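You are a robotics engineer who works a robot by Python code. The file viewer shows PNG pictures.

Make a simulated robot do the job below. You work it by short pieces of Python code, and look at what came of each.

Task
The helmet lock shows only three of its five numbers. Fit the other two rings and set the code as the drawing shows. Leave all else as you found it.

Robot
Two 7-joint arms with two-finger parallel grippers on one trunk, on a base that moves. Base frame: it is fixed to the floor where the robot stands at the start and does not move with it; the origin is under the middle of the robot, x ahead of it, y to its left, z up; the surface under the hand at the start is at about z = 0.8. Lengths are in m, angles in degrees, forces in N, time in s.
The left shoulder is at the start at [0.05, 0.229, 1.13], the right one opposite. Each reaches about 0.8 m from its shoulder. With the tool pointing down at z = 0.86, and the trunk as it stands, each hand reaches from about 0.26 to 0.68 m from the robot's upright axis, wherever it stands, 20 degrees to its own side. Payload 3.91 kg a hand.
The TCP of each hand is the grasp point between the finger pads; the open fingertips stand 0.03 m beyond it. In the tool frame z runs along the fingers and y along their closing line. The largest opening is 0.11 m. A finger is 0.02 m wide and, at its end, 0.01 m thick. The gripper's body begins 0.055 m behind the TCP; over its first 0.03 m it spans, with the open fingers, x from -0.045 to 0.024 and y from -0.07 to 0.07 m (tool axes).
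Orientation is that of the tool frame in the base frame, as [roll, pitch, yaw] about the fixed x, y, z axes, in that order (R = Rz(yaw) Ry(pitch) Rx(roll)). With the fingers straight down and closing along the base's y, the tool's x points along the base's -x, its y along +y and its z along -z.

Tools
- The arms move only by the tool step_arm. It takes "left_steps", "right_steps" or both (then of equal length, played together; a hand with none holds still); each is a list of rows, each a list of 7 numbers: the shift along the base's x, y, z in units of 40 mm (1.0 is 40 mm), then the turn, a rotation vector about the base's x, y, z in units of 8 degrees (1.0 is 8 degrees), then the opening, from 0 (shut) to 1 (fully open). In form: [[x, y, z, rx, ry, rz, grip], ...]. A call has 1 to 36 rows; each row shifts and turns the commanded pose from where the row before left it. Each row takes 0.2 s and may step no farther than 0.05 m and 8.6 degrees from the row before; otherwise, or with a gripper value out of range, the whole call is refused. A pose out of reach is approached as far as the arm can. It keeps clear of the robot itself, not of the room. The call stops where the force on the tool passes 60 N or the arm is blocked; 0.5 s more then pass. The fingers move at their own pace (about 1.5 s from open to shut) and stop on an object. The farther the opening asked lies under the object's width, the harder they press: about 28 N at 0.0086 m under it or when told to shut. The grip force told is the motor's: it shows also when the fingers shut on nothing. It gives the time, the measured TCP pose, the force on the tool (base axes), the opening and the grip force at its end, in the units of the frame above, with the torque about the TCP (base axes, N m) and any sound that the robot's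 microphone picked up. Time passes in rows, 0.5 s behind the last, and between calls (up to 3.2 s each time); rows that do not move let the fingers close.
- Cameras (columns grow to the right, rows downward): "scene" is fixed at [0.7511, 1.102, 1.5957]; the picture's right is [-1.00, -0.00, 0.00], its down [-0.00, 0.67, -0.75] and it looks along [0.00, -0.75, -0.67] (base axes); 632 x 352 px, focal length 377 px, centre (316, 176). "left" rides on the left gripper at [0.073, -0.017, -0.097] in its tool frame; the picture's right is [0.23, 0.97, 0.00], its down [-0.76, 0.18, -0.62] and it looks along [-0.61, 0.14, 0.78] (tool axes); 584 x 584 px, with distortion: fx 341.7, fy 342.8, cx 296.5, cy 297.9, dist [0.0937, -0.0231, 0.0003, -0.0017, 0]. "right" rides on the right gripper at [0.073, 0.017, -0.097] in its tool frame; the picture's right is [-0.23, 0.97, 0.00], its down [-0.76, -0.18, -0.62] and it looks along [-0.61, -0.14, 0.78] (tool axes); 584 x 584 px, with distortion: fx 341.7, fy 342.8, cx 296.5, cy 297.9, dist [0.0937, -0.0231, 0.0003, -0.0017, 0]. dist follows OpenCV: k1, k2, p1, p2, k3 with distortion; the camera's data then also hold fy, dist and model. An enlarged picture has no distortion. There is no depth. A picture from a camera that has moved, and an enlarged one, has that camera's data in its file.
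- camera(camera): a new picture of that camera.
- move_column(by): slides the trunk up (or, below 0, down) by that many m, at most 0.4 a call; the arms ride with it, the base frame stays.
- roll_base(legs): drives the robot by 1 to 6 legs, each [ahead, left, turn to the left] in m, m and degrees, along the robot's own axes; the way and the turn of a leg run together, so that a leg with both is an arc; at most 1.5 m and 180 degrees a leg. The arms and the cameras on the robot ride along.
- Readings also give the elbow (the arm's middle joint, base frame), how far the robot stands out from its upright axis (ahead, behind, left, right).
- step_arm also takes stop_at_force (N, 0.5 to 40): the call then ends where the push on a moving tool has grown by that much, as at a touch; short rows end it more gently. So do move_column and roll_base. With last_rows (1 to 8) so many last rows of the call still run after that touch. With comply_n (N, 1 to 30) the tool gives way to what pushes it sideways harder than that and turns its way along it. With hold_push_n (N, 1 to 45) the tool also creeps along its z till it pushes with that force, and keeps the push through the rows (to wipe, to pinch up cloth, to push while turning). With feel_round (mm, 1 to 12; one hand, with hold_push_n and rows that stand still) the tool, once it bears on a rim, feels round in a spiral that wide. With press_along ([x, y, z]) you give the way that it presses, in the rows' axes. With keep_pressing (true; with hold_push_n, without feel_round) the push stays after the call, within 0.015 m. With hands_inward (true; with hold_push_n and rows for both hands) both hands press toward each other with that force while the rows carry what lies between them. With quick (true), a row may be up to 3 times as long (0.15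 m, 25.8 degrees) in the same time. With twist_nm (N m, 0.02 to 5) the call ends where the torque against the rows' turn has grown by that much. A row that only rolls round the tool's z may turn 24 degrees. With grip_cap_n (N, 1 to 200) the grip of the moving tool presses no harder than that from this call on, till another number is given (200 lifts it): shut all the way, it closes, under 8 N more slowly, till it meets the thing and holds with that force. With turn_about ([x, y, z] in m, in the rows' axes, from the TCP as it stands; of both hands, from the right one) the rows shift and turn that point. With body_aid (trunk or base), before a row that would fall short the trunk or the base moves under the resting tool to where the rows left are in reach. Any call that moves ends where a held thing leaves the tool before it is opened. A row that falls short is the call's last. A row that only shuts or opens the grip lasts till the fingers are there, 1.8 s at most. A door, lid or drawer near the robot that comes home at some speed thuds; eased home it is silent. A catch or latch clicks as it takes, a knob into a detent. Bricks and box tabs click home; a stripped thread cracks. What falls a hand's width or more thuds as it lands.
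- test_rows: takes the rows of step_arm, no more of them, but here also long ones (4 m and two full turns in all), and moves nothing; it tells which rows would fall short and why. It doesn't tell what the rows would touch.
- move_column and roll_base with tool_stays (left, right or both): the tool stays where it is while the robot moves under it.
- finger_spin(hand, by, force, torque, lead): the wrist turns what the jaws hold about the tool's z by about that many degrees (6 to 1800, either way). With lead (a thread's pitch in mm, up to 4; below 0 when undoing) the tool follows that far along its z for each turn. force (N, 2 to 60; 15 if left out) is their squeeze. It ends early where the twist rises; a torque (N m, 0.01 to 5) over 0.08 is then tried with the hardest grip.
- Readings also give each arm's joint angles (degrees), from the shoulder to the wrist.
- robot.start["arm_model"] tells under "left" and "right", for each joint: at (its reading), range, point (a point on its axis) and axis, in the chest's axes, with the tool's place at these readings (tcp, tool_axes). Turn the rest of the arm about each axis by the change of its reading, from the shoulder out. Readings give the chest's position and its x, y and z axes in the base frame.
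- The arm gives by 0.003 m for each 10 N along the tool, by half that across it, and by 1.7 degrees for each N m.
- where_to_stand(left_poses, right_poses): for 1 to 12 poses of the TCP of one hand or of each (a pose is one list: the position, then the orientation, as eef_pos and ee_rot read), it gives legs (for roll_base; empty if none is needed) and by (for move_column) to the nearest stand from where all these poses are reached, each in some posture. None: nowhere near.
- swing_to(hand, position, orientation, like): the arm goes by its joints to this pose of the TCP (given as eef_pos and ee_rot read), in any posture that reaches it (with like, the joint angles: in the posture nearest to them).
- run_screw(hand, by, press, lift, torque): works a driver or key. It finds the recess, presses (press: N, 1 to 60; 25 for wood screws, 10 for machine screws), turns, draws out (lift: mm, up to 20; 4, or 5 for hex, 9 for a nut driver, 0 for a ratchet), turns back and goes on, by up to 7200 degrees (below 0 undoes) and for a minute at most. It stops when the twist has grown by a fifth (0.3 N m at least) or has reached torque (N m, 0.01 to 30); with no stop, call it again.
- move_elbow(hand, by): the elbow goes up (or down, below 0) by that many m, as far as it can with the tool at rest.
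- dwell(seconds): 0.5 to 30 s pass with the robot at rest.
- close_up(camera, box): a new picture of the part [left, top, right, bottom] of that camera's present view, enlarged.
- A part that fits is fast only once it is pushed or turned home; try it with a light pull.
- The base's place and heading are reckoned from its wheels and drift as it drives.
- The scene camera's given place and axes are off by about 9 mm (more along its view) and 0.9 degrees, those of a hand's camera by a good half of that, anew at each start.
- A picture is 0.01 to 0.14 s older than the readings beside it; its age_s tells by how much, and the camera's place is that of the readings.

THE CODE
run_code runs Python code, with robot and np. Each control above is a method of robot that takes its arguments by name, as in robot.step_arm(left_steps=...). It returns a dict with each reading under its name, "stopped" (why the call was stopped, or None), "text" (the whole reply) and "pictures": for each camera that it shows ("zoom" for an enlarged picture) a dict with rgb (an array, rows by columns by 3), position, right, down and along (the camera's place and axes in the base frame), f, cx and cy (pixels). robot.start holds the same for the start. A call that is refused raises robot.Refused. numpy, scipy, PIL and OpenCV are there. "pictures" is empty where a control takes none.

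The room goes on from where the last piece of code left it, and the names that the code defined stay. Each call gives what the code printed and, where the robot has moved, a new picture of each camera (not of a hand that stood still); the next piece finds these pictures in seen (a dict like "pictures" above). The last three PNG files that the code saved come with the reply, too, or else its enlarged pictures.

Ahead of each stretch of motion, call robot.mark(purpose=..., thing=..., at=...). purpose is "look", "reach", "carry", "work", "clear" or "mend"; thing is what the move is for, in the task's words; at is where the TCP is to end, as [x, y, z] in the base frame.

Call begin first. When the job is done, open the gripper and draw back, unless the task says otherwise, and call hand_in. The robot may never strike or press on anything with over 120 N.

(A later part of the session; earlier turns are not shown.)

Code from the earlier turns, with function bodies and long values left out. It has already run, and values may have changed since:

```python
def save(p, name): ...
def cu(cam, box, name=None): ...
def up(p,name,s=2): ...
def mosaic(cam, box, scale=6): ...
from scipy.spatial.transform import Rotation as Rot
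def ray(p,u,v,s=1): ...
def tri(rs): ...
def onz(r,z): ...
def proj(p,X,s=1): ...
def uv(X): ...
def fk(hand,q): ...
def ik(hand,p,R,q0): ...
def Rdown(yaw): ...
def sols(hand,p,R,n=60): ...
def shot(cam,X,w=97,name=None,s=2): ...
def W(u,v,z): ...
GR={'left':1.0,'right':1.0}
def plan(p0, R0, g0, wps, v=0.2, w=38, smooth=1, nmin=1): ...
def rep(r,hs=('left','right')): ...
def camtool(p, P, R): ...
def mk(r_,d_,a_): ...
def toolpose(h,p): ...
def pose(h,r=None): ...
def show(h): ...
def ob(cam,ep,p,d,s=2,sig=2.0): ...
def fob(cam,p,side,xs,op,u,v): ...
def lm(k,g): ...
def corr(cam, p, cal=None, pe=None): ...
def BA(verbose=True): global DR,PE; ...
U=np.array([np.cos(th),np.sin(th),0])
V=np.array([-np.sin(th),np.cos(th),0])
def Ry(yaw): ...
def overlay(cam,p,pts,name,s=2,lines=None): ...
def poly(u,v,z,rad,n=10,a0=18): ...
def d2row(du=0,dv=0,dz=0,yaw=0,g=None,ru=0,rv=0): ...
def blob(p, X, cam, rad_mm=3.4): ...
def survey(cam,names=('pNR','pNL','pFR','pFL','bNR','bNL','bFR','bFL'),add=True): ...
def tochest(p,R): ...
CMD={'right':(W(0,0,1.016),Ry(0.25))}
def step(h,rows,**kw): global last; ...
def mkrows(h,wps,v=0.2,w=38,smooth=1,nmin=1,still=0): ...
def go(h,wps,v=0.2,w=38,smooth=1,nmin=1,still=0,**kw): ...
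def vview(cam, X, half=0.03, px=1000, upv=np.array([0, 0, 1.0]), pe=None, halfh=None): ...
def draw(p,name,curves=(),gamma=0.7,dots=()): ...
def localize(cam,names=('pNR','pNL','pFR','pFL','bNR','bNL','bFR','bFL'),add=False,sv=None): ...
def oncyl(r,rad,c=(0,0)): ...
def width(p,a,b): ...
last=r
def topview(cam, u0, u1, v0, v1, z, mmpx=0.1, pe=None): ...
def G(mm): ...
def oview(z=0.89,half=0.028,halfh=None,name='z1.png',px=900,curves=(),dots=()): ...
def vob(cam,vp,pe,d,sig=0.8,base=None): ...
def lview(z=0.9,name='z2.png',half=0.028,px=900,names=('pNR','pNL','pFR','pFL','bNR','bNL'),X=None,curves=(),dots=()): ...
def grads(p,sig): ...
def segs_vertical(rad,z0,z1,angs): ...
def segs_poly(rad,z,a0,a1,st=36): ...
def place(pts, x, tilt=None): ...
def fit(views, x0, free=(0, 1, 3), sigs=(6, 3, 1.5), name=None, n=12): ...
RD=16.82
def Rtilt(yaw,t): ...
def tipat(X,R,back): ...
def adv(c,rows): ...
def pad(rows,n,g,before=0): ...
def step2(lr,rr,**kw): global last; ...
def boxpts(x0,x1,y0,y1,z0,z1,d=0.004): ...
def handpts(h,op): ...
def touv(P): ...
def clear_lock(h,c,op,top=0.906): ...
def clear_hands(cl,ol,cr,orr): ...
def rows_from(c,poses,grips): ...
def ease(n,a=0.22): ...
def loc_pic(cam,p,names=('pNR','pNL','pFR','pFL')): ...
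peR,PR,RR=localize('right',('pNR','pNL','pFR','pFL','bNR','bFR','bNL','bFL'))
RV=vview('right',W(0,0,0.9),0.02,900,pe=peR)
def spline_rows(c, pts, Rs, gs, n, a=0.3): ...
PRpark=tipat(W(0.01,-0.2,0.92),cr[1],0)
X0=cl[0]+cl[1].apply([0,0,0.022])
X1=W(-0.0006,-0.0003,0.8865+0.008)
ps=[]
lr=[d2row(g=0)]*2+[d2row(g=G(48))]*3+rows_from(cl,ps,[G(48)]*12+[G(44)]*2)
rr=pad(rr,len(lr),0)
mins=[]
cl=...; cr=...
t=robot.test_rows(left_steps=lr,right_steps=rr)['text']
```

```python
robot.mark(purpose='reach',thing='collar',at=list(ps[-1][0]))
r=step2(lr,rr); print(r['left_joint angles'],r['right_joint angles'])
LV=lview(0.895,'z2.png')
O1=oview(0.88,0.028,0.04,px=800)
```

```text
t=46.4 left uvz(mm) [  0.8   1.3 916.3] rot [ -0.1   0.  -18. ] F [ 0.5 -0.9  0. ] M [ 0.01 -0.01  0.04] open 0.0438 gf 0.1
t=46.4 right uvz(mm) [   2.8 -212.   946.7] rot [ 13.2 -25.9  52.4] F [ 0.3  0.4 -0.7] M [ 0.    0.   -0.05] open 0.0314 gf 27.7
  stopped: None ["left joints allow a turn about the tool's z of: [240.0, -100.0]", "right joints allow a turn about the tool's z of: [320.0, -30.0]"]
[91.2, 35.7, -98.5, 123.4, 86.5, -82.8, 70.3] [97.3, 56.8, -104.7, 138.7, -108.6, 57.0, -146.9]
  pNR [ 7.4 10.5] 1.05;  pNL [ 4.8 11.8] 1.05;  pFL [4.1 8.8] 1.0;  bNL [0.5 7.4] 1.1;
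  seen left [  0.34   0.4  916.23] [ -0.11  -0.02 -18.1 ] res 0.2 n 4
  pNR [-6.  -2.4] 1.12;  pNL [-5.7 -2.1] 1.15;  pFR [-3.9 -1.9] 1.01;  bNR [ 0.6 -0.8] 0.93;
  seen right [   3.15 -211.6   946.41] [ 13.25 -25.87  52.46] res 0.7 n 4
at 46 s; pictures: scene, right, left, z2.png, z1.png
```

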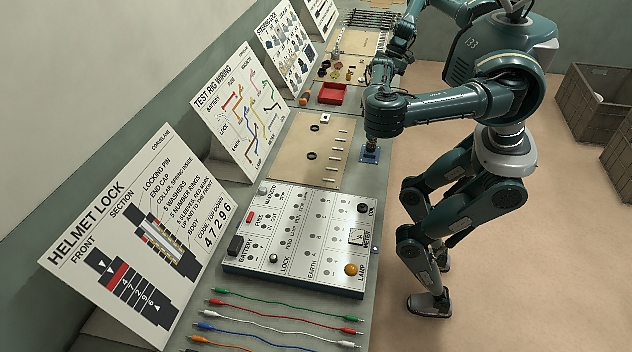

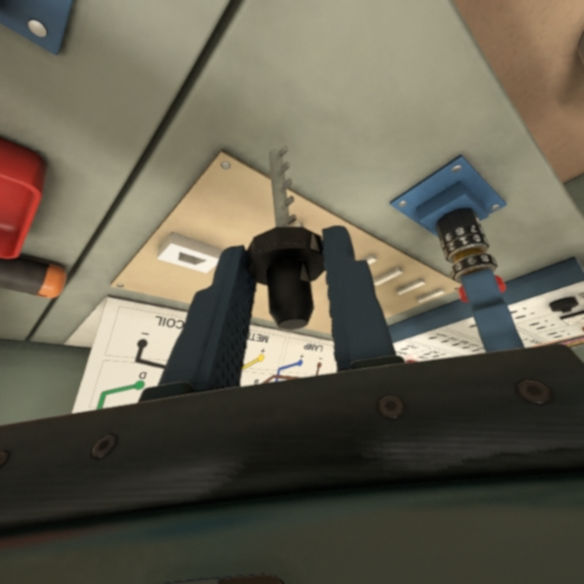

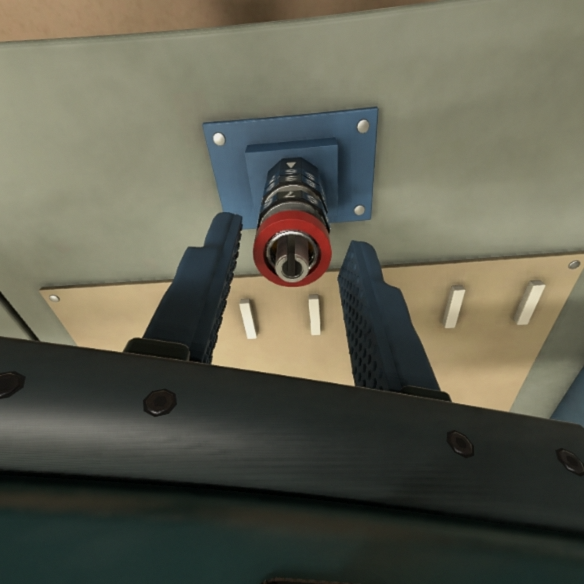

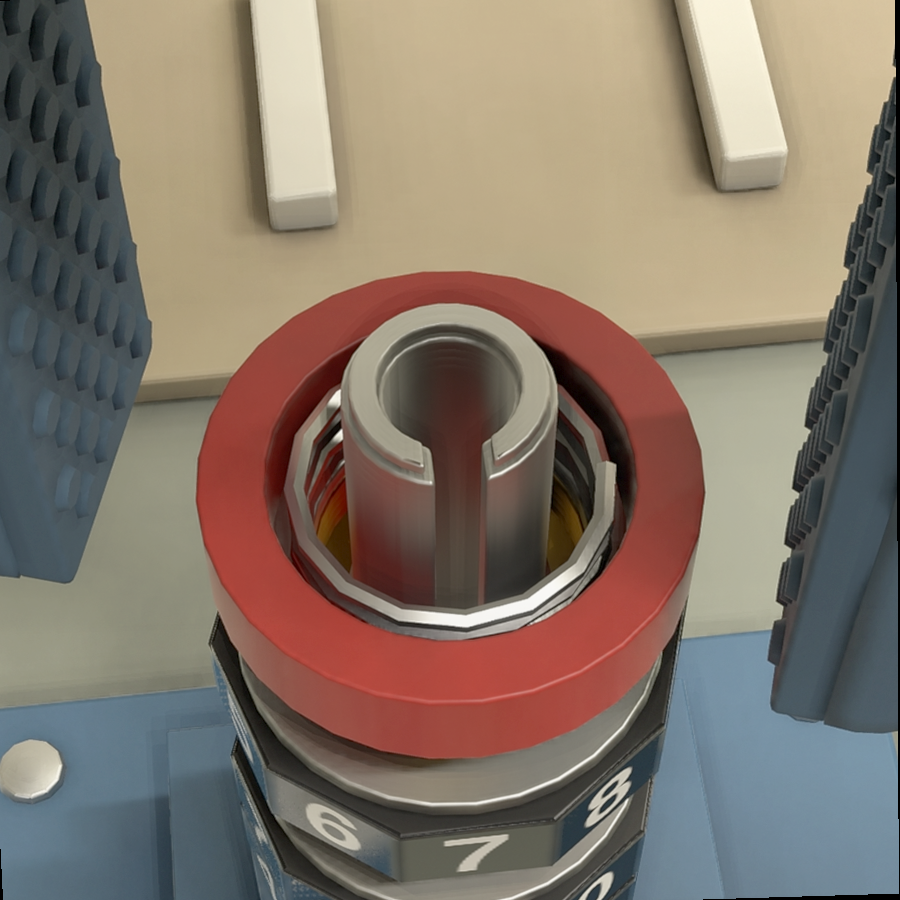

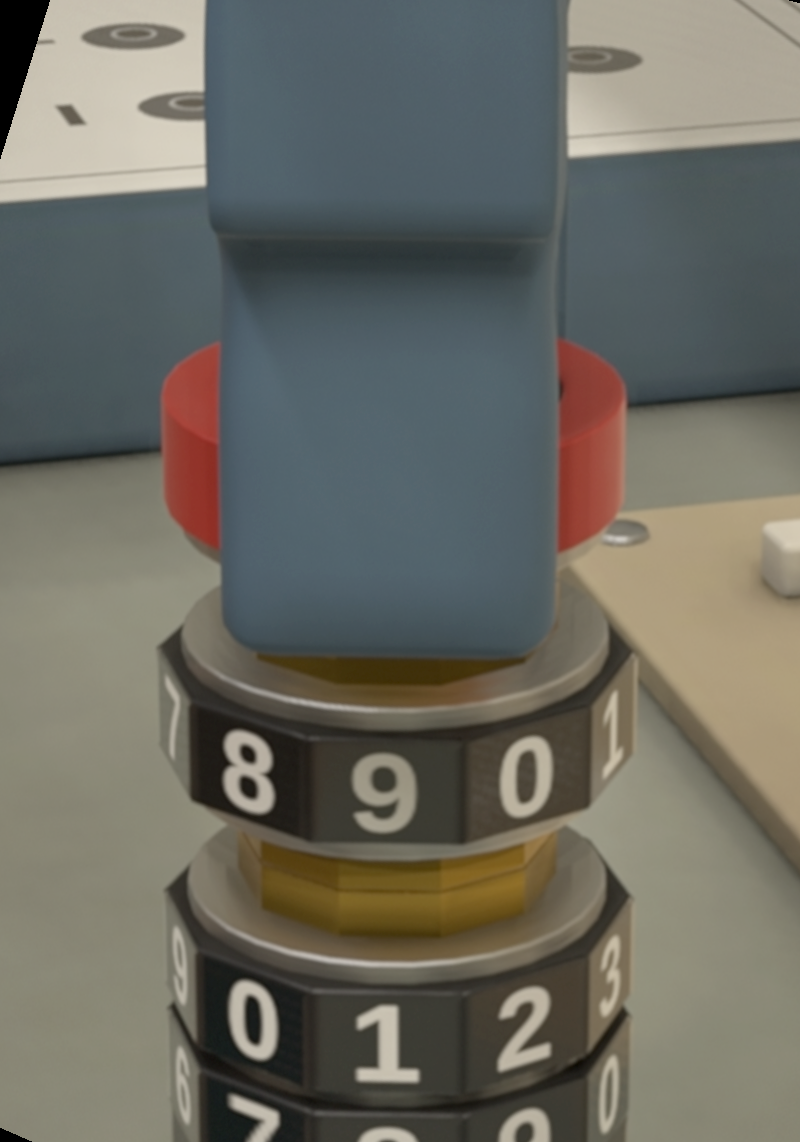

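```python
def circ(rad,z,a0,a1): return segs_poly(rad,z,a0,a1,6)
def sil(p,rad,z0,z1,c=(0,0)):
    d=uv(p['position'])*1000; a=np.degrees(np.arctan2(d[1]-c[1],d[0]-c[0])); b=np.degrees(np.arccos(rad/np.hypot(d[0]-c[0],d[1]-c[1])))
    return segs_vertical(rad,z0,z1,(a-b,a+b))
for rad in (15.8,16.0):
    x=fit([(LV,circ(rad,0,0,360))],[0,0,894,0],free=(0,1,2)); print('collar top, left only',rad,x)
x=fit([(O1,sil(O1,15.95,-8,-1)+circ(15.95,0,120,204)+circ(15.95,0,306,390))],[0,0,894.3,0],free=(0,2)); print('collar obs',x)
x=fit([(LV,circ(15.95,0,0,360)),(O1,sil(O1,15.95,-8,-1)+circ(15.95,0,120,204)+circ(15.95,0,306,390))],[0,0,894.3,0],free=(0,1,2),name='z1.png'); print('both',x)
x=fit([(LV,segs_poly(RD,0,126,234)+segs_poly(RD,-8,126,234)),(O1,segs_poly(RD,0,162,342)+segs_poly(RD,-8,162,342)+segs_vertical(RD,-7,-1,(162,342)))],[0,0,874.2,0],free=(0,1,2,3),name='z2.png'); print('ring2 both',x)
x=fit([(O1,segs_poly(RD,0,162,342)+segs_poly(RD,-8,162,342)+segs_vertical(RD,-7,-1,(162,342)))],[0,0,874.2,0],free=(0,2,3)); print('ring2 obs',x)
x=fit([(LV,sil(LV,6.5,-8,-1.5)+circ(6.1,0,-60,60))],[0,0,903.3,0],free=(0,1),name='z3.png'); print('tube',x)
```

```text
collar top, left only 15.8 [ -1.2589   0.1302 894.1645   0.    ]
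collar top, left only 16.0 [ -0.3403   0.0247 892.6754   0.    ]
collar obs [ -0.4926   0.     893.5448   0.    ]
both [ -0.6352   0.0597 893.1676   0.    ]
ring2 both [ -1.1883  -0.1394 875.1281   3.0635]
ring2 obs [ -0.2891   0.     874.3847   0.7055]
tube [ -0.9077   0.1524 903.3      0.    ]
at 46 s; pictures: z1.png, z2.png, z3.png
```

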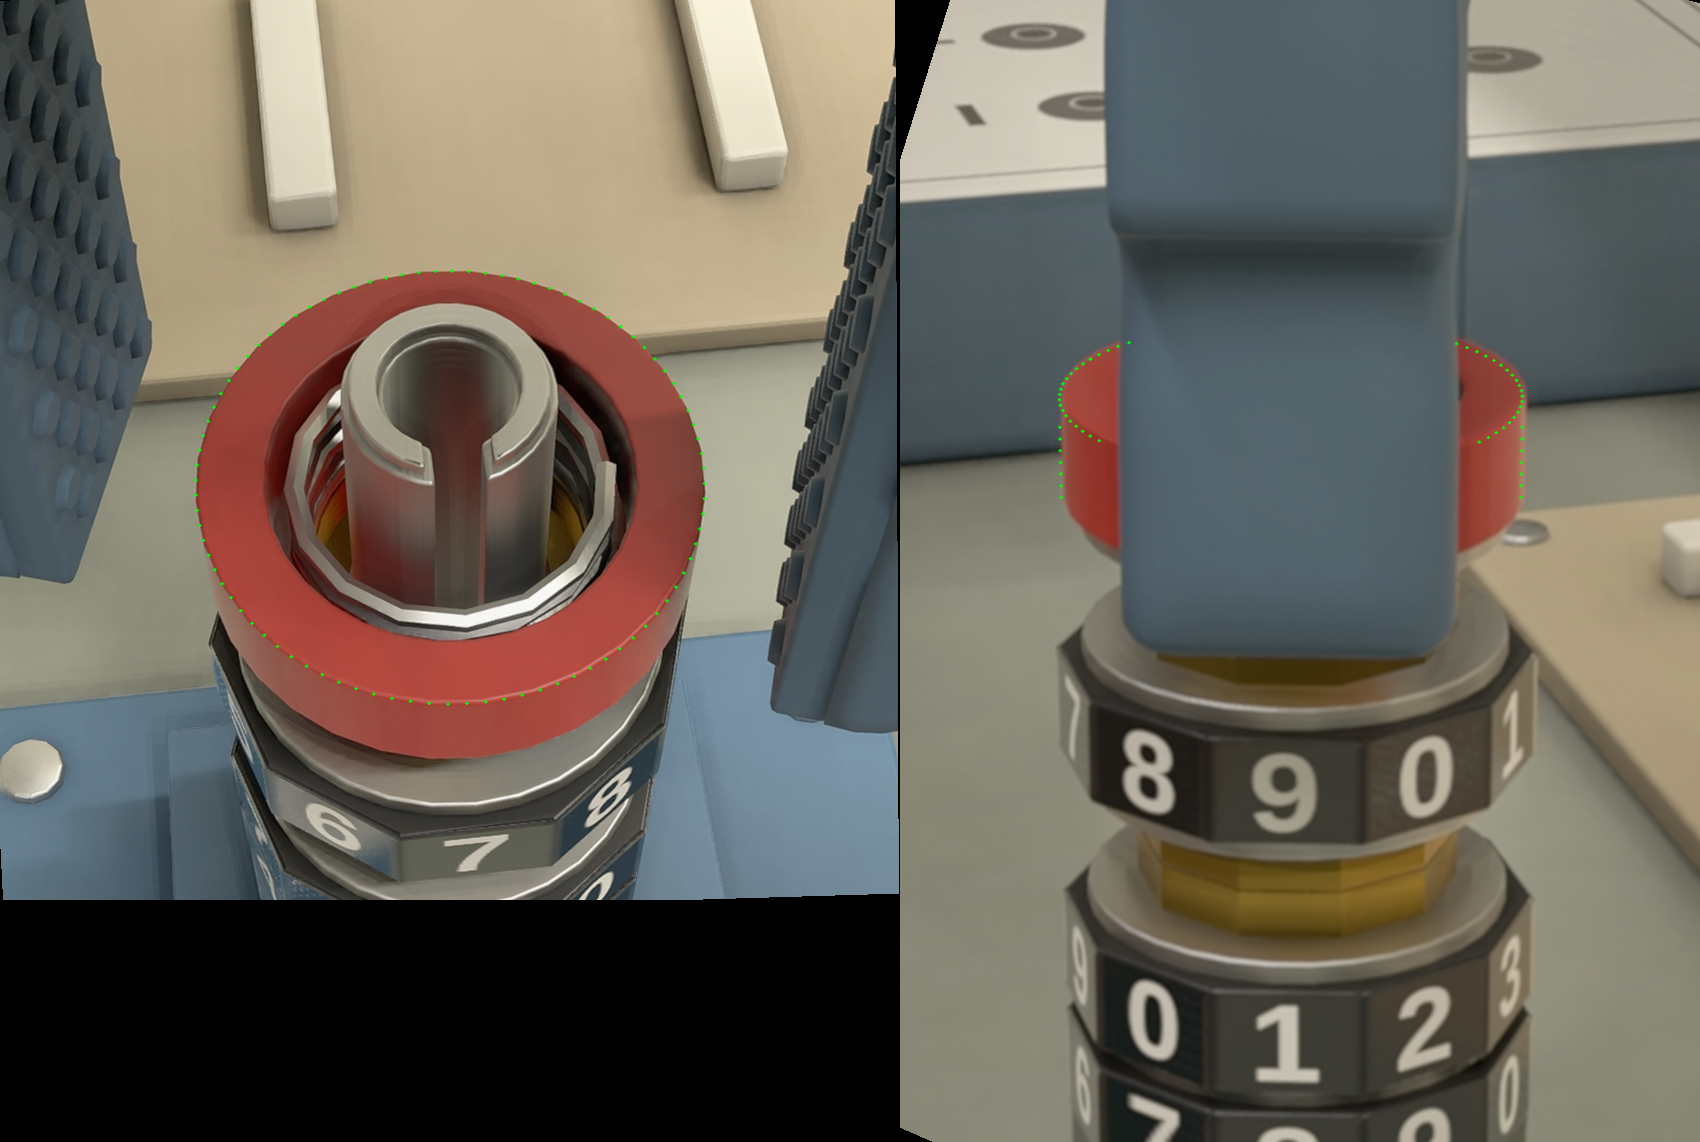

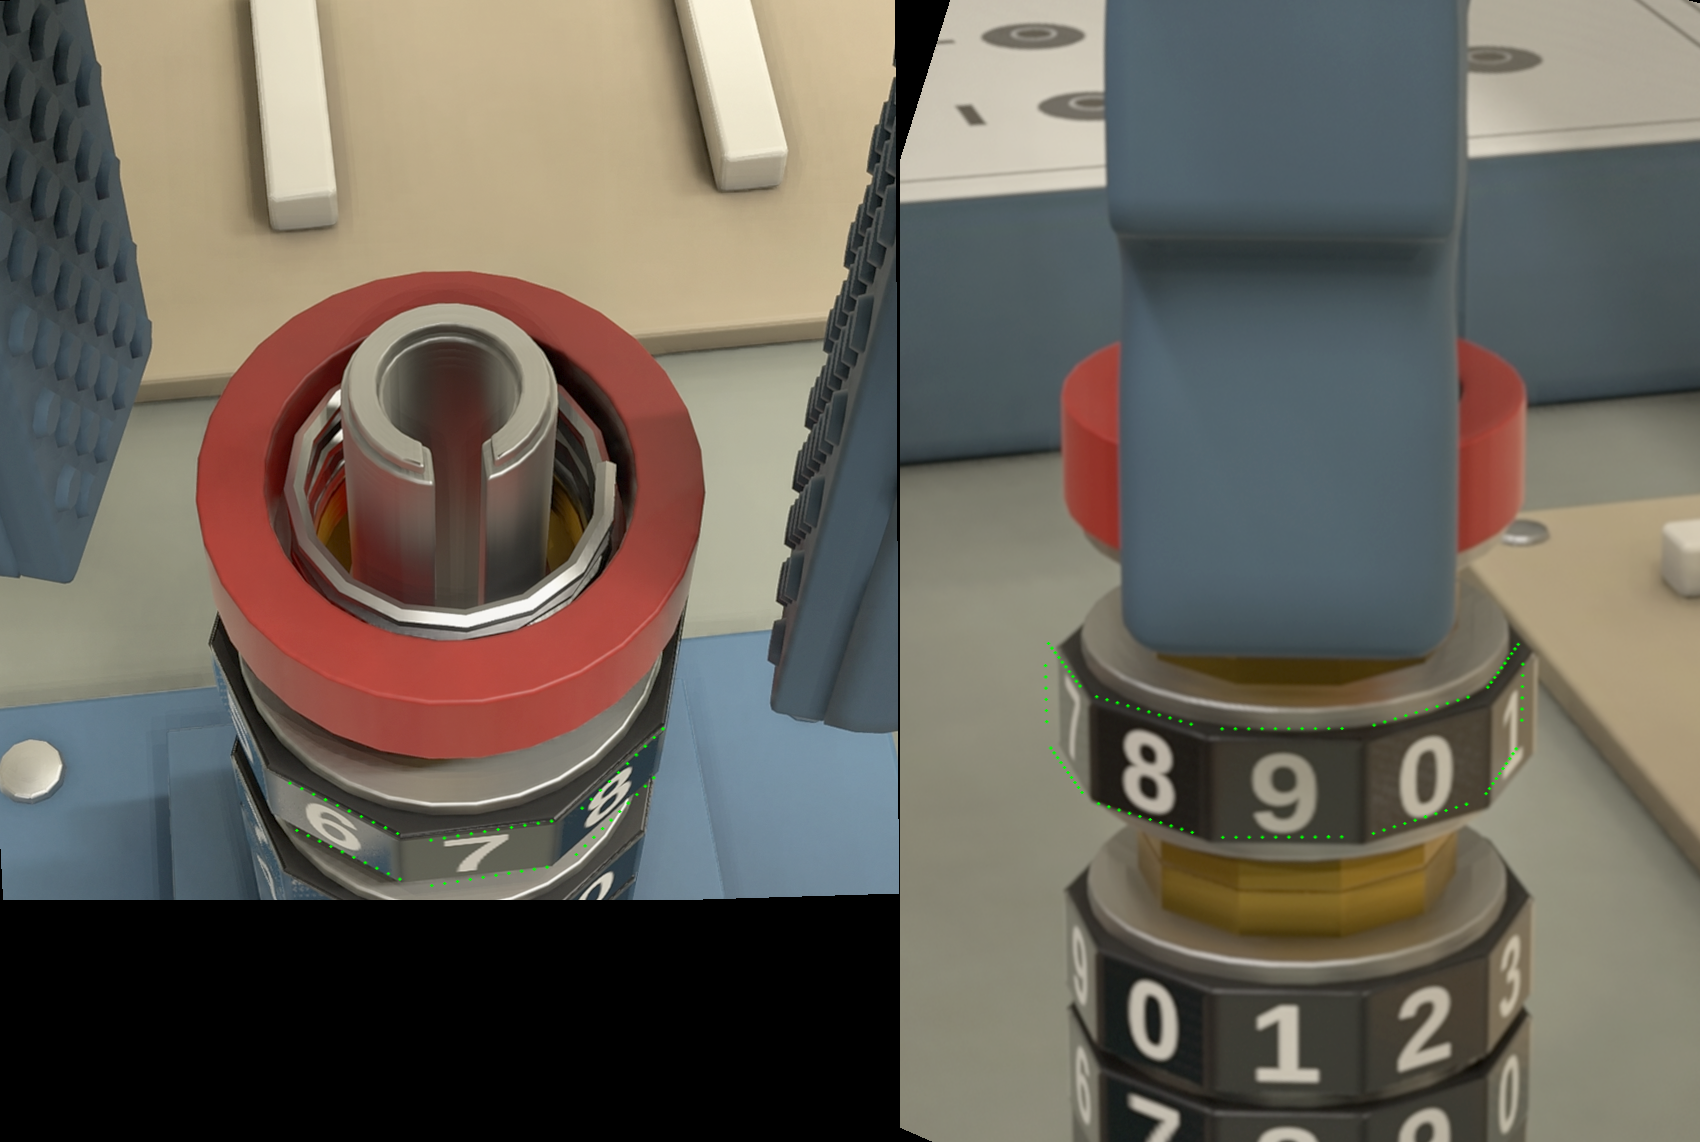

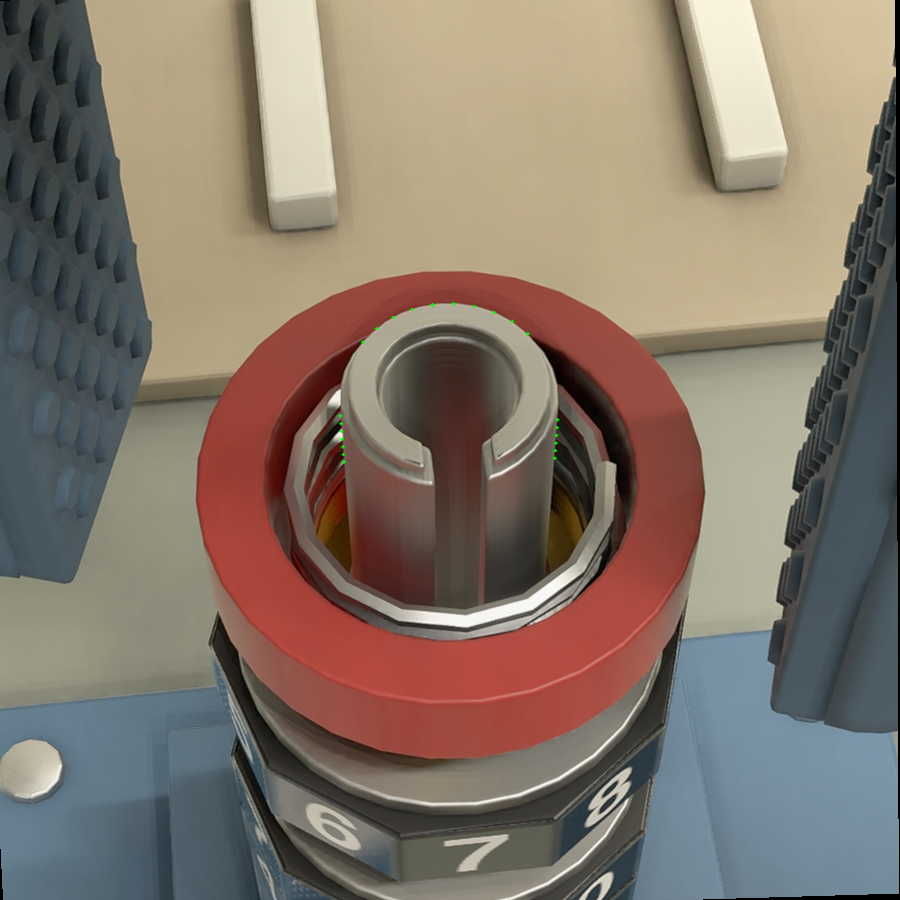

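```python
ZL=-0.6
r=step('left',[d2row(-0.8,-0.35,0,g=G(35)),d2row(g=0),d2row(g=0),d2row(g=0),d2row(g=0)],grip_cap_n=14)
_,Pg,Rg=localize('left',('pNR','pNL','pFL','bNL'))
GRIP={'collar':dict(P=uv(Pg)*1000,cmd=uv(CMD['left'][0])*1000)}
robot.mark(purpose='carry',thing='collar',at=list(W(0.155,-0.05,0.836)))
r=step('left',[d2row(dz=x,g=0) for x in (2,5,7,7,4)])
LV=lview(0.905,'z2.png')
O1=oview(0.895,0.028,0.035,px=800)
```

```text
t=48.2 left uvz(mm) [  0.    0.2 917. ] rot [ -0.1   0.  -18. ] F [ 0.7 -1.2 -0.1] M [-0.03  0.    0.02] open 0.0308 gf 12.4
  stopped: None ["left joints allow a turn about the tool's z of: [240.0, -100.0]"]
  cmd [ -1.4   -0.65 916.5 ] [ -0.  -0. -18.]
  pNR [2.7 6.9] 1.05;  pNL [3.5 5.4] 1.05;  pFL [3.9 5.1] 0.99;  bNL [5.3 2. ] 1.09;
  seen left [ -0.87   0.1  916.22] [ -0.14  -0.05 -18.1 ] res 0.3 n 4
t=49.5 left uvz(mm) [ -1.2   0.4 940.9] rot [ -0.1   0.  -18. ] F [-0.4 -0.7  0.2] M [ 0.03  0.01 -0.01] open 0.0308 gf 12.1
  stopped: None ["left joints allow a turn about the tool's z of: [240.0, -100.0]"]
  cmd [ -1.4   -0.65 941.5 ] [ -0.  -0. -18.]
  pNR [ 3.4 -1.5] 1.06;  pNL [5.2 0.4] 1.06;  pFR [ 2.  -0.3] 0.98;  pFL [3.8 1.3] 0.99;  bNR [-1.  -1.3] 1.03;  bNL [4.4 4.1] 1.08;
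  seen left [ -0.92  -0.08 941.68] [ -0.12  -0.06 -18.11] res 0.2 n 6
  pNR [-5.1 -2.9] 1.11;  pNL [-4.9 -2.6] 1.15;  pFR [-3.1 -2.5] 1.02;  bNR [ 1.1 -1.4] 0.92;
  seen right [   3.17 -211.74  946.3 ] [ 13.27 -25.87  52.46] res 0.6 n 4
at 50 s; pictures: scene, left, z2.png, z1.png
```

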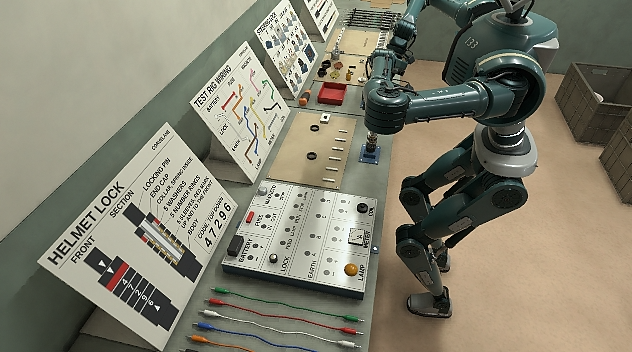

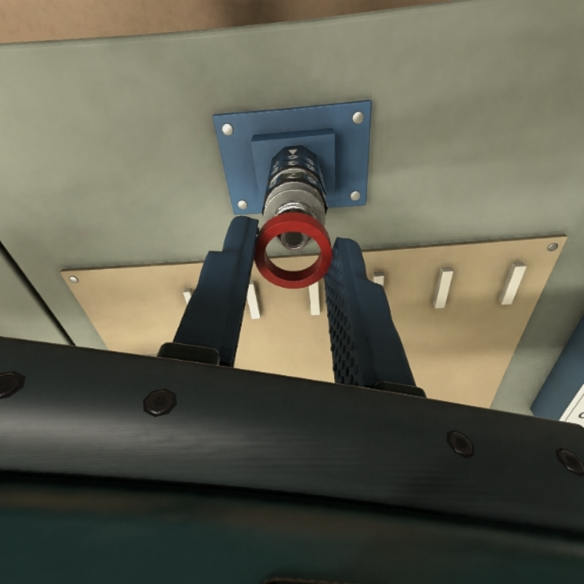

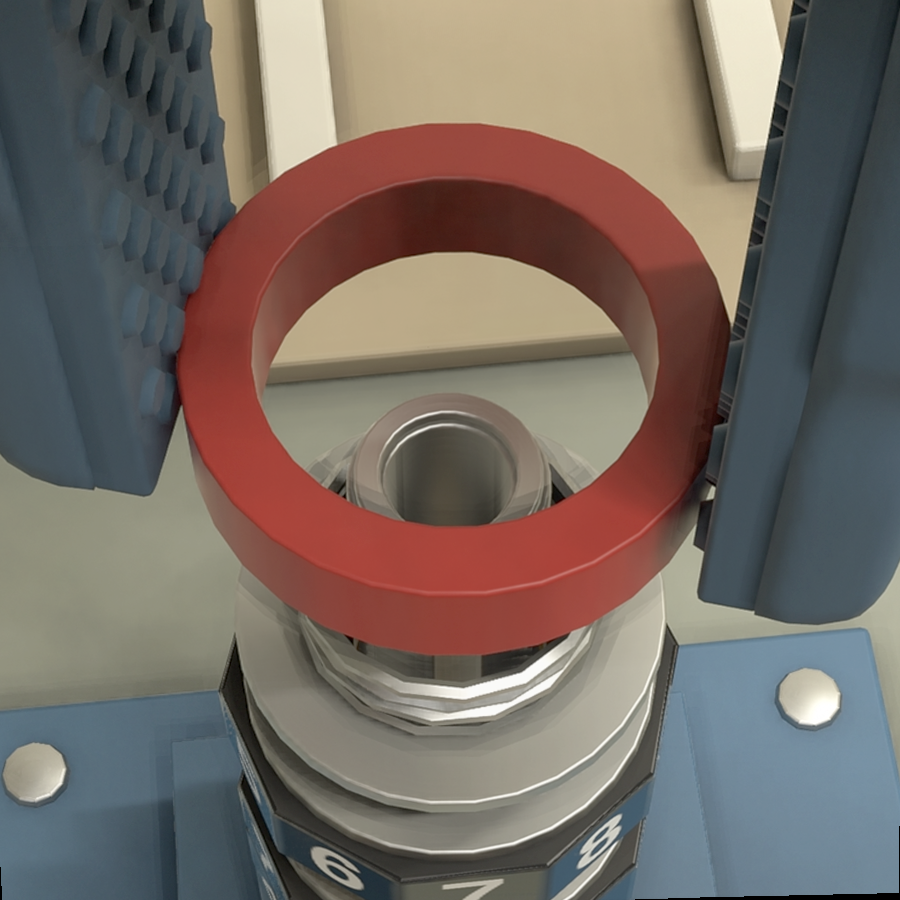

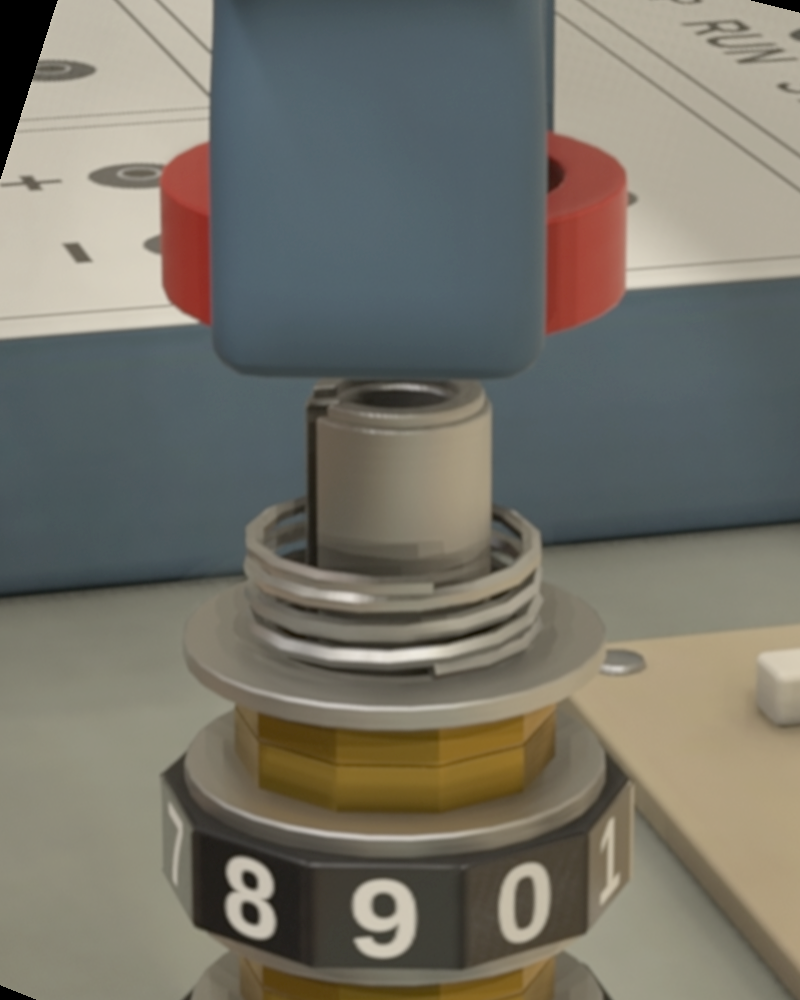

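```python
def Wm(u,v,z): return W(u/1000,v/1000,z/1000)
def cur(h='left'): return uv(CMD[h][0])*1000
def curyaw(h='left'): return (CMD[h][1]*Ry(0).inv()).as_rotvec(degrees=True)[2]
def arc_rows(c,pts,yaw1,g0,g1,v=0.14,a=0.35,yawspan=(0.1,0.85),gspan=(0,0.5),nmin=4,wmax=40):
    P=[c[0]]+[Wm(*p) for p in pts]; L_=sum(np.linalg.norm(P[i+1]-P[i]) for i in range(len(P)-1))*0.9
    R0=c[1]; y0=(R0*Ry(0).inv()).as_rotvec(degrees=True)[2]; dy=yaw1-y0
    R1=Ry(yaw1); fix=(R1*(Rot.from_euler('z',dy,degrees=True)*R0).inv()).as_rotvec()
    n=max(nmin,int(np.ceil(L_/v/0.2/(1-a))),int(np.ceil(abs(dy)/wmax/0.2/(1-a)/(yawspan[1]-yawspan[0]))))
    def f(t,sp): return np.clip((t-sp[0])/(sp[1]-sp[0]),0,1)
    return spline_rows(c,P[1:],lambda t:Rot.from_rotvec(fix*t)*Rot.from_euler('z',dy*f(t,yawspan),degrees=True)*R0,lambda t:g0+(g1-g0)*f(t,gspan),n,a)
def check(rows,op,part=0.0,top=0.9045):
    c=CMD['left']; m=[]
    for w in rows:
        c=adv(c,[w]); q=uv(c[0]); rr_=np.hypot(q[0],q[1])
        dp=np.hypot(max(rr_-0.034,0),max(q[2]-0.03-part-top,0))*1000 if rr_>0.003 else 99
        m.append([*clear_lock('left',c,op,top),clear_hands(c,op,CMD['right'],0.032),dp])
    print('clear lock,stand,bench,panel,hands,part',np.round(np.min(m,0),1),'rows',len(rows))
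    t=robot.test_rows(left_steps=rows)['text']
    if 'every row' not in t: print(t)
    return np.min(m,0)
rows=arc_rows(CMD['left'],[(60,-15,945),(155,-50,900),(155,-50,840)],-18,0,0,v=0.17)
m=check(rows,0.031,0.002); print(m)
```

```text
clear lock,stand,bench,panel,hands,part [  7.3  92.8   5.  191.4  95.1   5.3] rows 10
[  7.3     92.8      5.     191.4     95.1      5.2706]
at 50 s; pictures: scene
```

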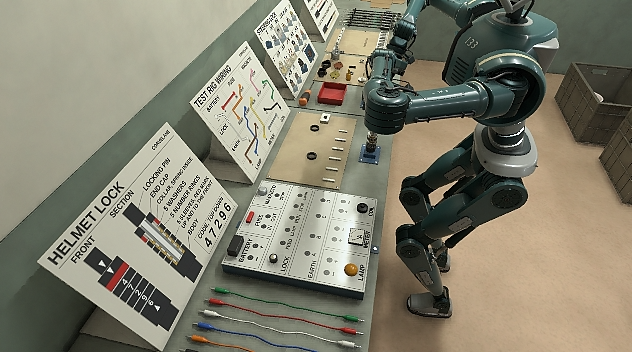

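```python
r=step('left',rows)
r=step('left',[d2row(dz=-1.2,g=0)]*6,stop_at_force=2.5)
show('left')
pe,P,R=localize('left',('bFR','bFL','bNR','bNL')) if survey('left',('bFR','bFL','bNR','bNL'),False) else (None,None,None)
LV=vview('left',Wm(155,-50,810),0.03,900,pe=pe); draw(LV,'z1.png')
```

```text
t=51.9 left uvz(mm) [155.3 -49.5 840.8] rot [ -0.1   0.  -18. ] F [-0.2 -0.1  0.8] M [-0.02 -0.    0.  ] open 0.0308 gf 12.2
  stopped: None ["left joints allow a turn about the tool's z of: [210.0, -130.0]"]
  cmd [155. -50. 840.] [  0.  -0. -18.]
t=53.6 left uvz(mm) [157.3 -50.1 835.5] rot [ -0.1   0.  -18. ] F [0.3 0.3 0.9] M [-0.01 -0.    0.  ] open 0.0308 gf 11.8
  stopped: stopped in row 6 (left hand): the force on the tool changed by as much as was asked; the commanded pose now lies on the row's line, as far along as the tool got ["left joints allow a turn about the tool's z of: [210.0, -130.0]", "stopped in row 6 (left hand): the force on the tool changed by as much as was asked; the commanded pose now lies on the row's line, as far along as the tool got"]
  cmd [156.28 -49.94 836.49] [ -0.04  -0.06 -18.05]
left now uvz [155.24 -49.8  837.48] rot [ -0.04  -0.06 -18.05]
at 54 s; pictures: scene, left, z1.png
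```

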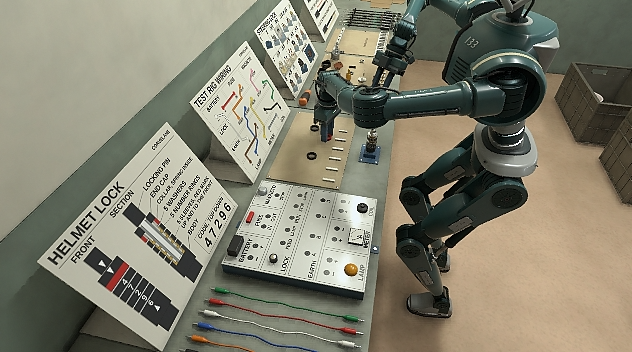

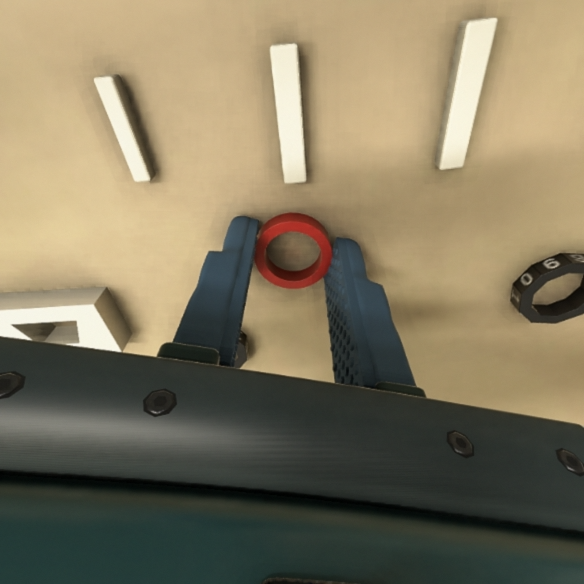

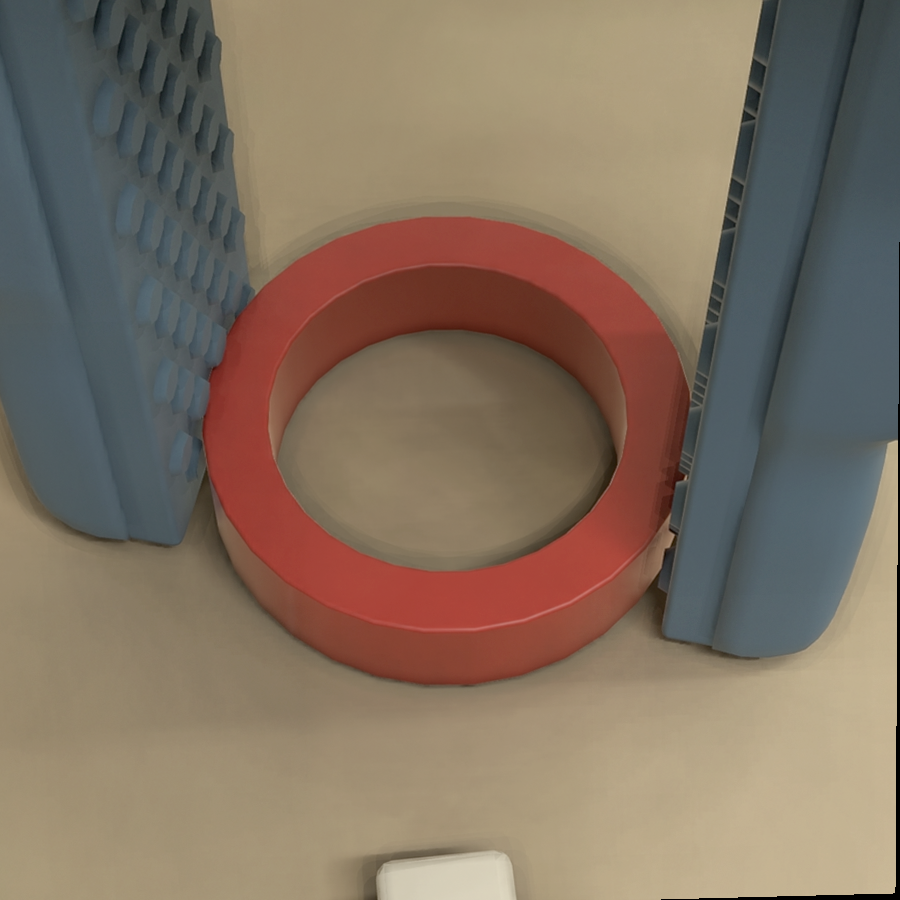

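```python
def step(h,rows,**kw):
    global last
    r=robot.step_arm(**{h+'_steps':rows},**kw); last=r; GR[h]=rows[-1][6]
    c=adv(CMD[h],rows)
    if r['stopped']:
        P2,R2=pose(h); P1,R1=pose(h,r); Pm=(P1+P2)/2
        if "row's line" in r['stopped']:
            import re; k=int(re.search(r'row (\d+)',r['stopped']).group(1)); c0=adv(CMD[h],rows[:k-1]); d=np.array(rows[k-1][:3]); d=d/(np.linalg.norm(d)+1e-12)
            c=(c0[0]+d*((Pm-c0[0])@d),c0[1]); GR[h]=rows[k-1][6]
        else: c=(Pm,R2)
    CMD[h]=c; P,R=c
    rep(r,(h,)); e=(R*Ry(0).inv()).as_rotvec(degrees=True)
    print('  cmd',np.round(uv(P)*1000,2),np.round([e@U,e@V,e[2]],2)); return r
def rep(r,hs=('left','right')):
    for h in hs:
        p,R=pose(h,r); F=np.array(r[h+'_force']); M=np.array(r[h+'_moment'])
        e=(R*Ry(0).inv()).as_rotvec(degrees=True)
        print(f"t={r['clock']} {h} uvz",np.round(uv(p)*1000,1),'rot',np.round([e@U,e@V,e[2]],1),'F',np.round([F@U,F@V,F[2]],1),'M',np.round([M@U,M@V,M[2]],2),'open',r[h+'_opening'],'gf',r[h+'_gripper_force'])
    extra=[l for l in r['text'].split('\n') if not any(l.startswith(k) for k in ('clock','left_','right_','trunk travel','robot x','stands out','chest','left joints','right joints'))]
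    if extra: print('  !!',extra)
CMD['left']=(Wm(155,-50,836.3),Ry(-18)); SPOT={'collar':(155,-50,836.3)}
rows=[d2row(g=G(42))]*2+arc_rows(CMD['left'],[(155,-50,880),(50,-16,925),(-1.0,-0.6,911.6)],-18,G(42),G(42),v=0.18)
m=check(rows,0.042)
assert m[0]>3.5
robot.mark(purpose='reach',thing='top washer with the spring',at=list(Wm(-1,-0.6,911.6)))
r=step('left',rows)
LV=lview(0.89,'z2.png')
O1=oview(0.885,0.028,0.03,px=800)
x=fit([(LV,circ(15,ZL,0,360))],[0,0,885.4,0],free=(0,1),name='z2.png'); print('W1',x)
```

```text
clear lock,stand,bench,panel,hands,part [  3.4  62.6   1.3 179.3  96.3   0. ] rows 11
Traceback (most recent call last):
  File "code56", line 25, in <module>
    assert m[0]>3.5
           ^^^^^^^^
AssertionError
at 54 s; pictures: scene
```

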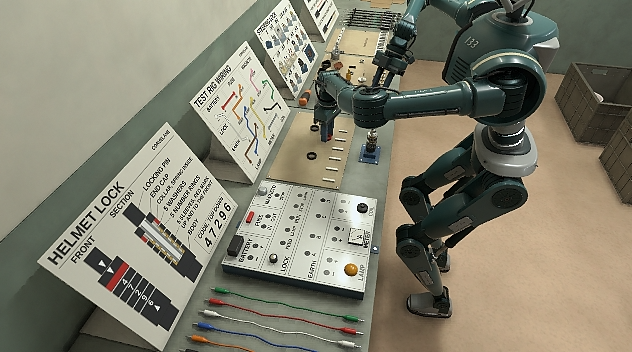

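```python
rows=[d2row(g=G(44))]*2+arc_rows(CMD['left'],[(155,-50,880),(50,-16,925),(-1.0,-0.6,911.6)],-18,G(44),G(44),v=0.18)
m=check(rows,0.044)
assert m[0]>3.5
robot.mark(purpose='reach',thing='top washer with the spring',at=list(Wm(-1,-0.6,911.6)))
r=step('left',rows)
LV=lview(0.89,'z2.png')
O1=oview(0.885,0.028,0.03,px=800)
x=fit([(LV,circ(15,ZL,0,360))],[0,0,885.4,0],free=(0,1),name='z2.png'); print('W1',x)
```

```text
clear lock,stand,bench,panel,hands,part [  4.4  62.6   1.3 178.4  96.3   0. ] rows 11
t=56.5 left uvz [ -0.3  -0.4 912. ] rot [ -0.1   0.  -18. ] F [-0.4 -0.3 -0.4] M [ 0.01  0.01 -0.05] open 0.0436 gf 0.1
  cmd [ -1.   -0.6 911.6] [  0.  -0. -18.]
  pNR [2.2 2.6] 1.05;  pNL [3.9 2.3] 1.06;  pFL [3.3 3.1] 0.99;
  seen left [ -0.37  -0.53 910.94] [ -0.07  -0.05 -18.03] res 0.2 n 3
  pNR [-5.1 -3. ] 1.12;  pNL [-5.2 -2.4] 1.15;  pFR [-3.3 -2.3] 1.01;  bNR [ 1.  -1.3] 0.93;
  seen right [   3.19 -211.74  945.98] [ 13.27 -25.86  52.46] res 0.8 n 4
W1 [ -0.49     0.1133 885.4      0.    ]
at 57 s; pictures: scene, left, z1.png, z2.png
```

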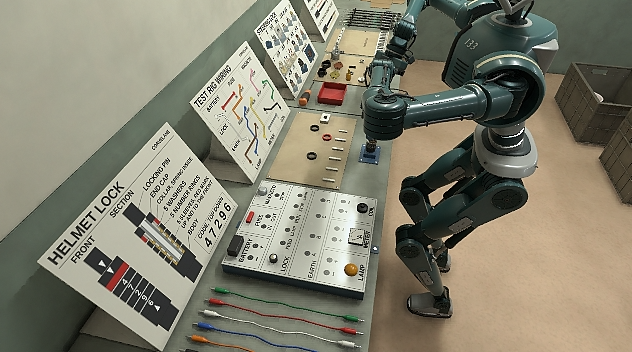

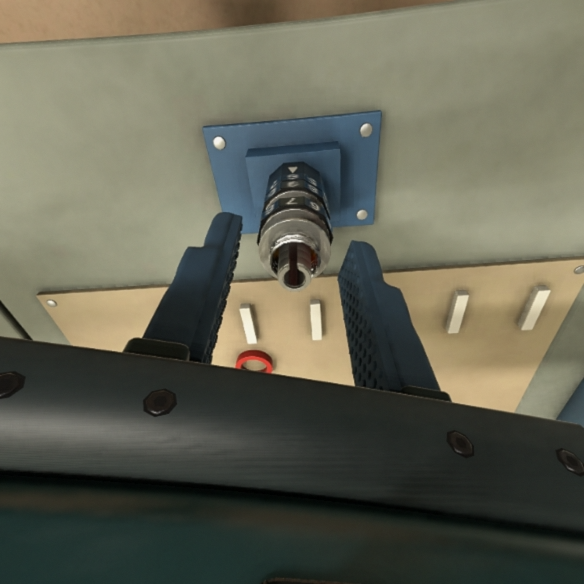

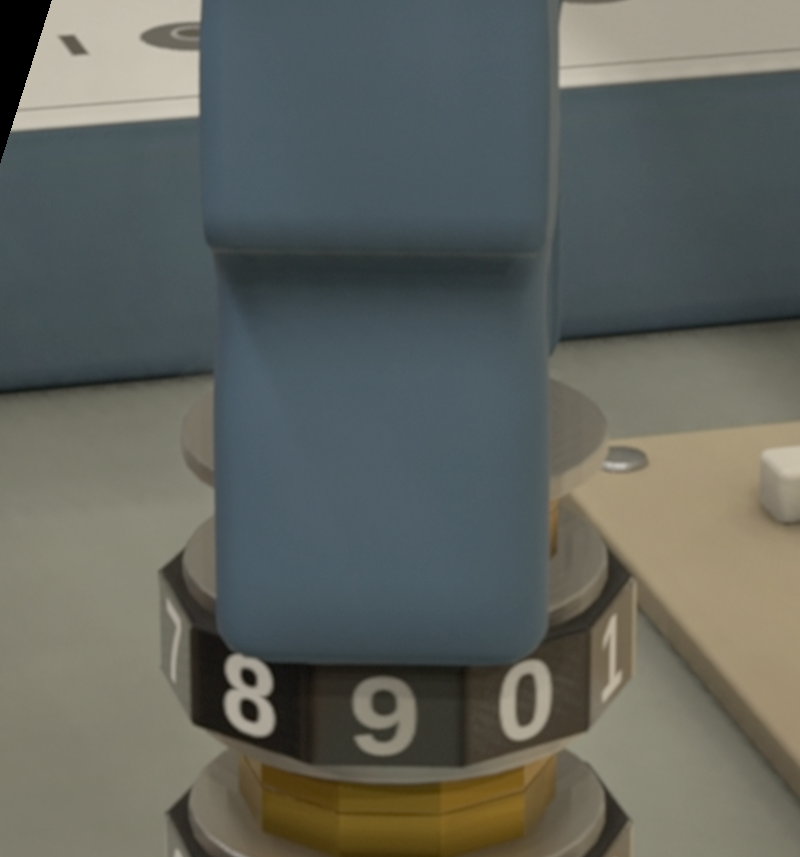

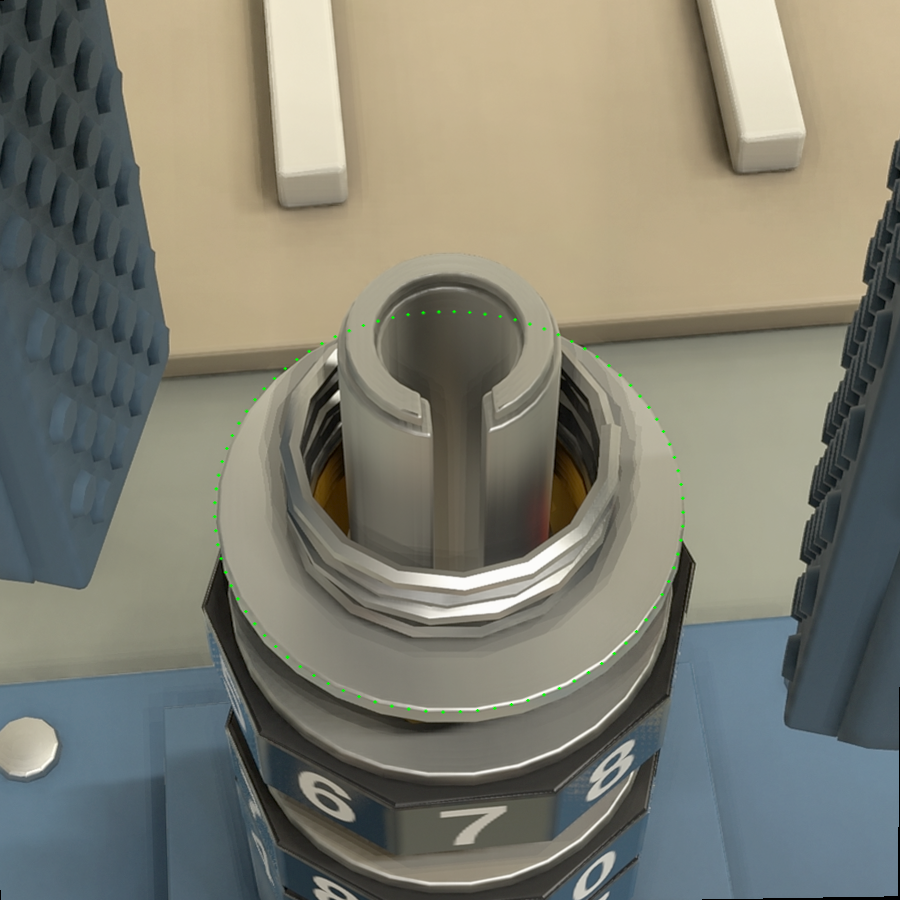

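```python
r=step('left',[d2row(-0.1,0.6,0.3,g=G(33)),d2row(g=0),d2row(g=0),d2row(g=0),d2row(g=0)],grip_cap_n=12)
_,Pg,Rg=localize('left',('pNR','pNL','pFL','bNL'))
GRIP['W1']=dict(P=uv(Pg)*1000,cmd=cur())
robot.mark(purpose='carry',thing='top washer with the spring',at=list(Wm(107,112.2,839)))
r=step('left',[d2row(dz=x,g=0) for x in (1.5,4,6,7,6,3.5)])
LV=lview(0.912,'z2.png')
O1=oview(0.897,0.028,0.03,px=800)
```

```text
t=58.3 left uvz [  0.1   0.2 910.9] rot [ -0.1   0.  -18. ] F [-0.4 -0.5  0.6] M [0.02 0.01 0.01] open 0.0289 gf 10.2
  cmd [ -1.1  -0.  911.9] [  0.  -0. -18.]
  pNR [-2.7  5.1] 1.05;  pNL [-0.9  6. ] 1.05;  pFL [-0.9  6.2] 0.99;
  seen left [ -0.63  -0.01 911.02] [ -0.04   0.01 -18.02] res 0.2 n 3
t=59.9 left uvz [ -0.9   0.5 938.9] rot [ -0.1   0.  -18. ] F [ 1.  -0.3 -0.6] M [0.01 0.04 0.01] open 0.0289 gf 9.7
  cmd [ -1.1  -0.  939.9] [  0.  -0. -18.]
  pNR [16.4  7.7] 1.06;  pNL [16.6  6.6] 1.06;  pFR [14.5  6.7] 0.99;  pFL [14.9  5.8] 1.0;  bNL [15.3  2.9] 1.09;
  seen left [ -1.02   0.83 939.21] [ -0.15  -0.05 -18.04] res 0.4 n 5
  pNR [-5.4 -3.1] 1.12;  pNL [-5.5 -2.6] 1.14;  pFR [-3.5 -2.5] 1.02;  bNR [ 1.  -1.5] 0.93;
  seen right [   3.17 -211.75  946.03] [ 13.28 -25.86  52.46] res 0.7 n 4
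at 60 s; pictures: scene, left, z2.png, z1.png
```

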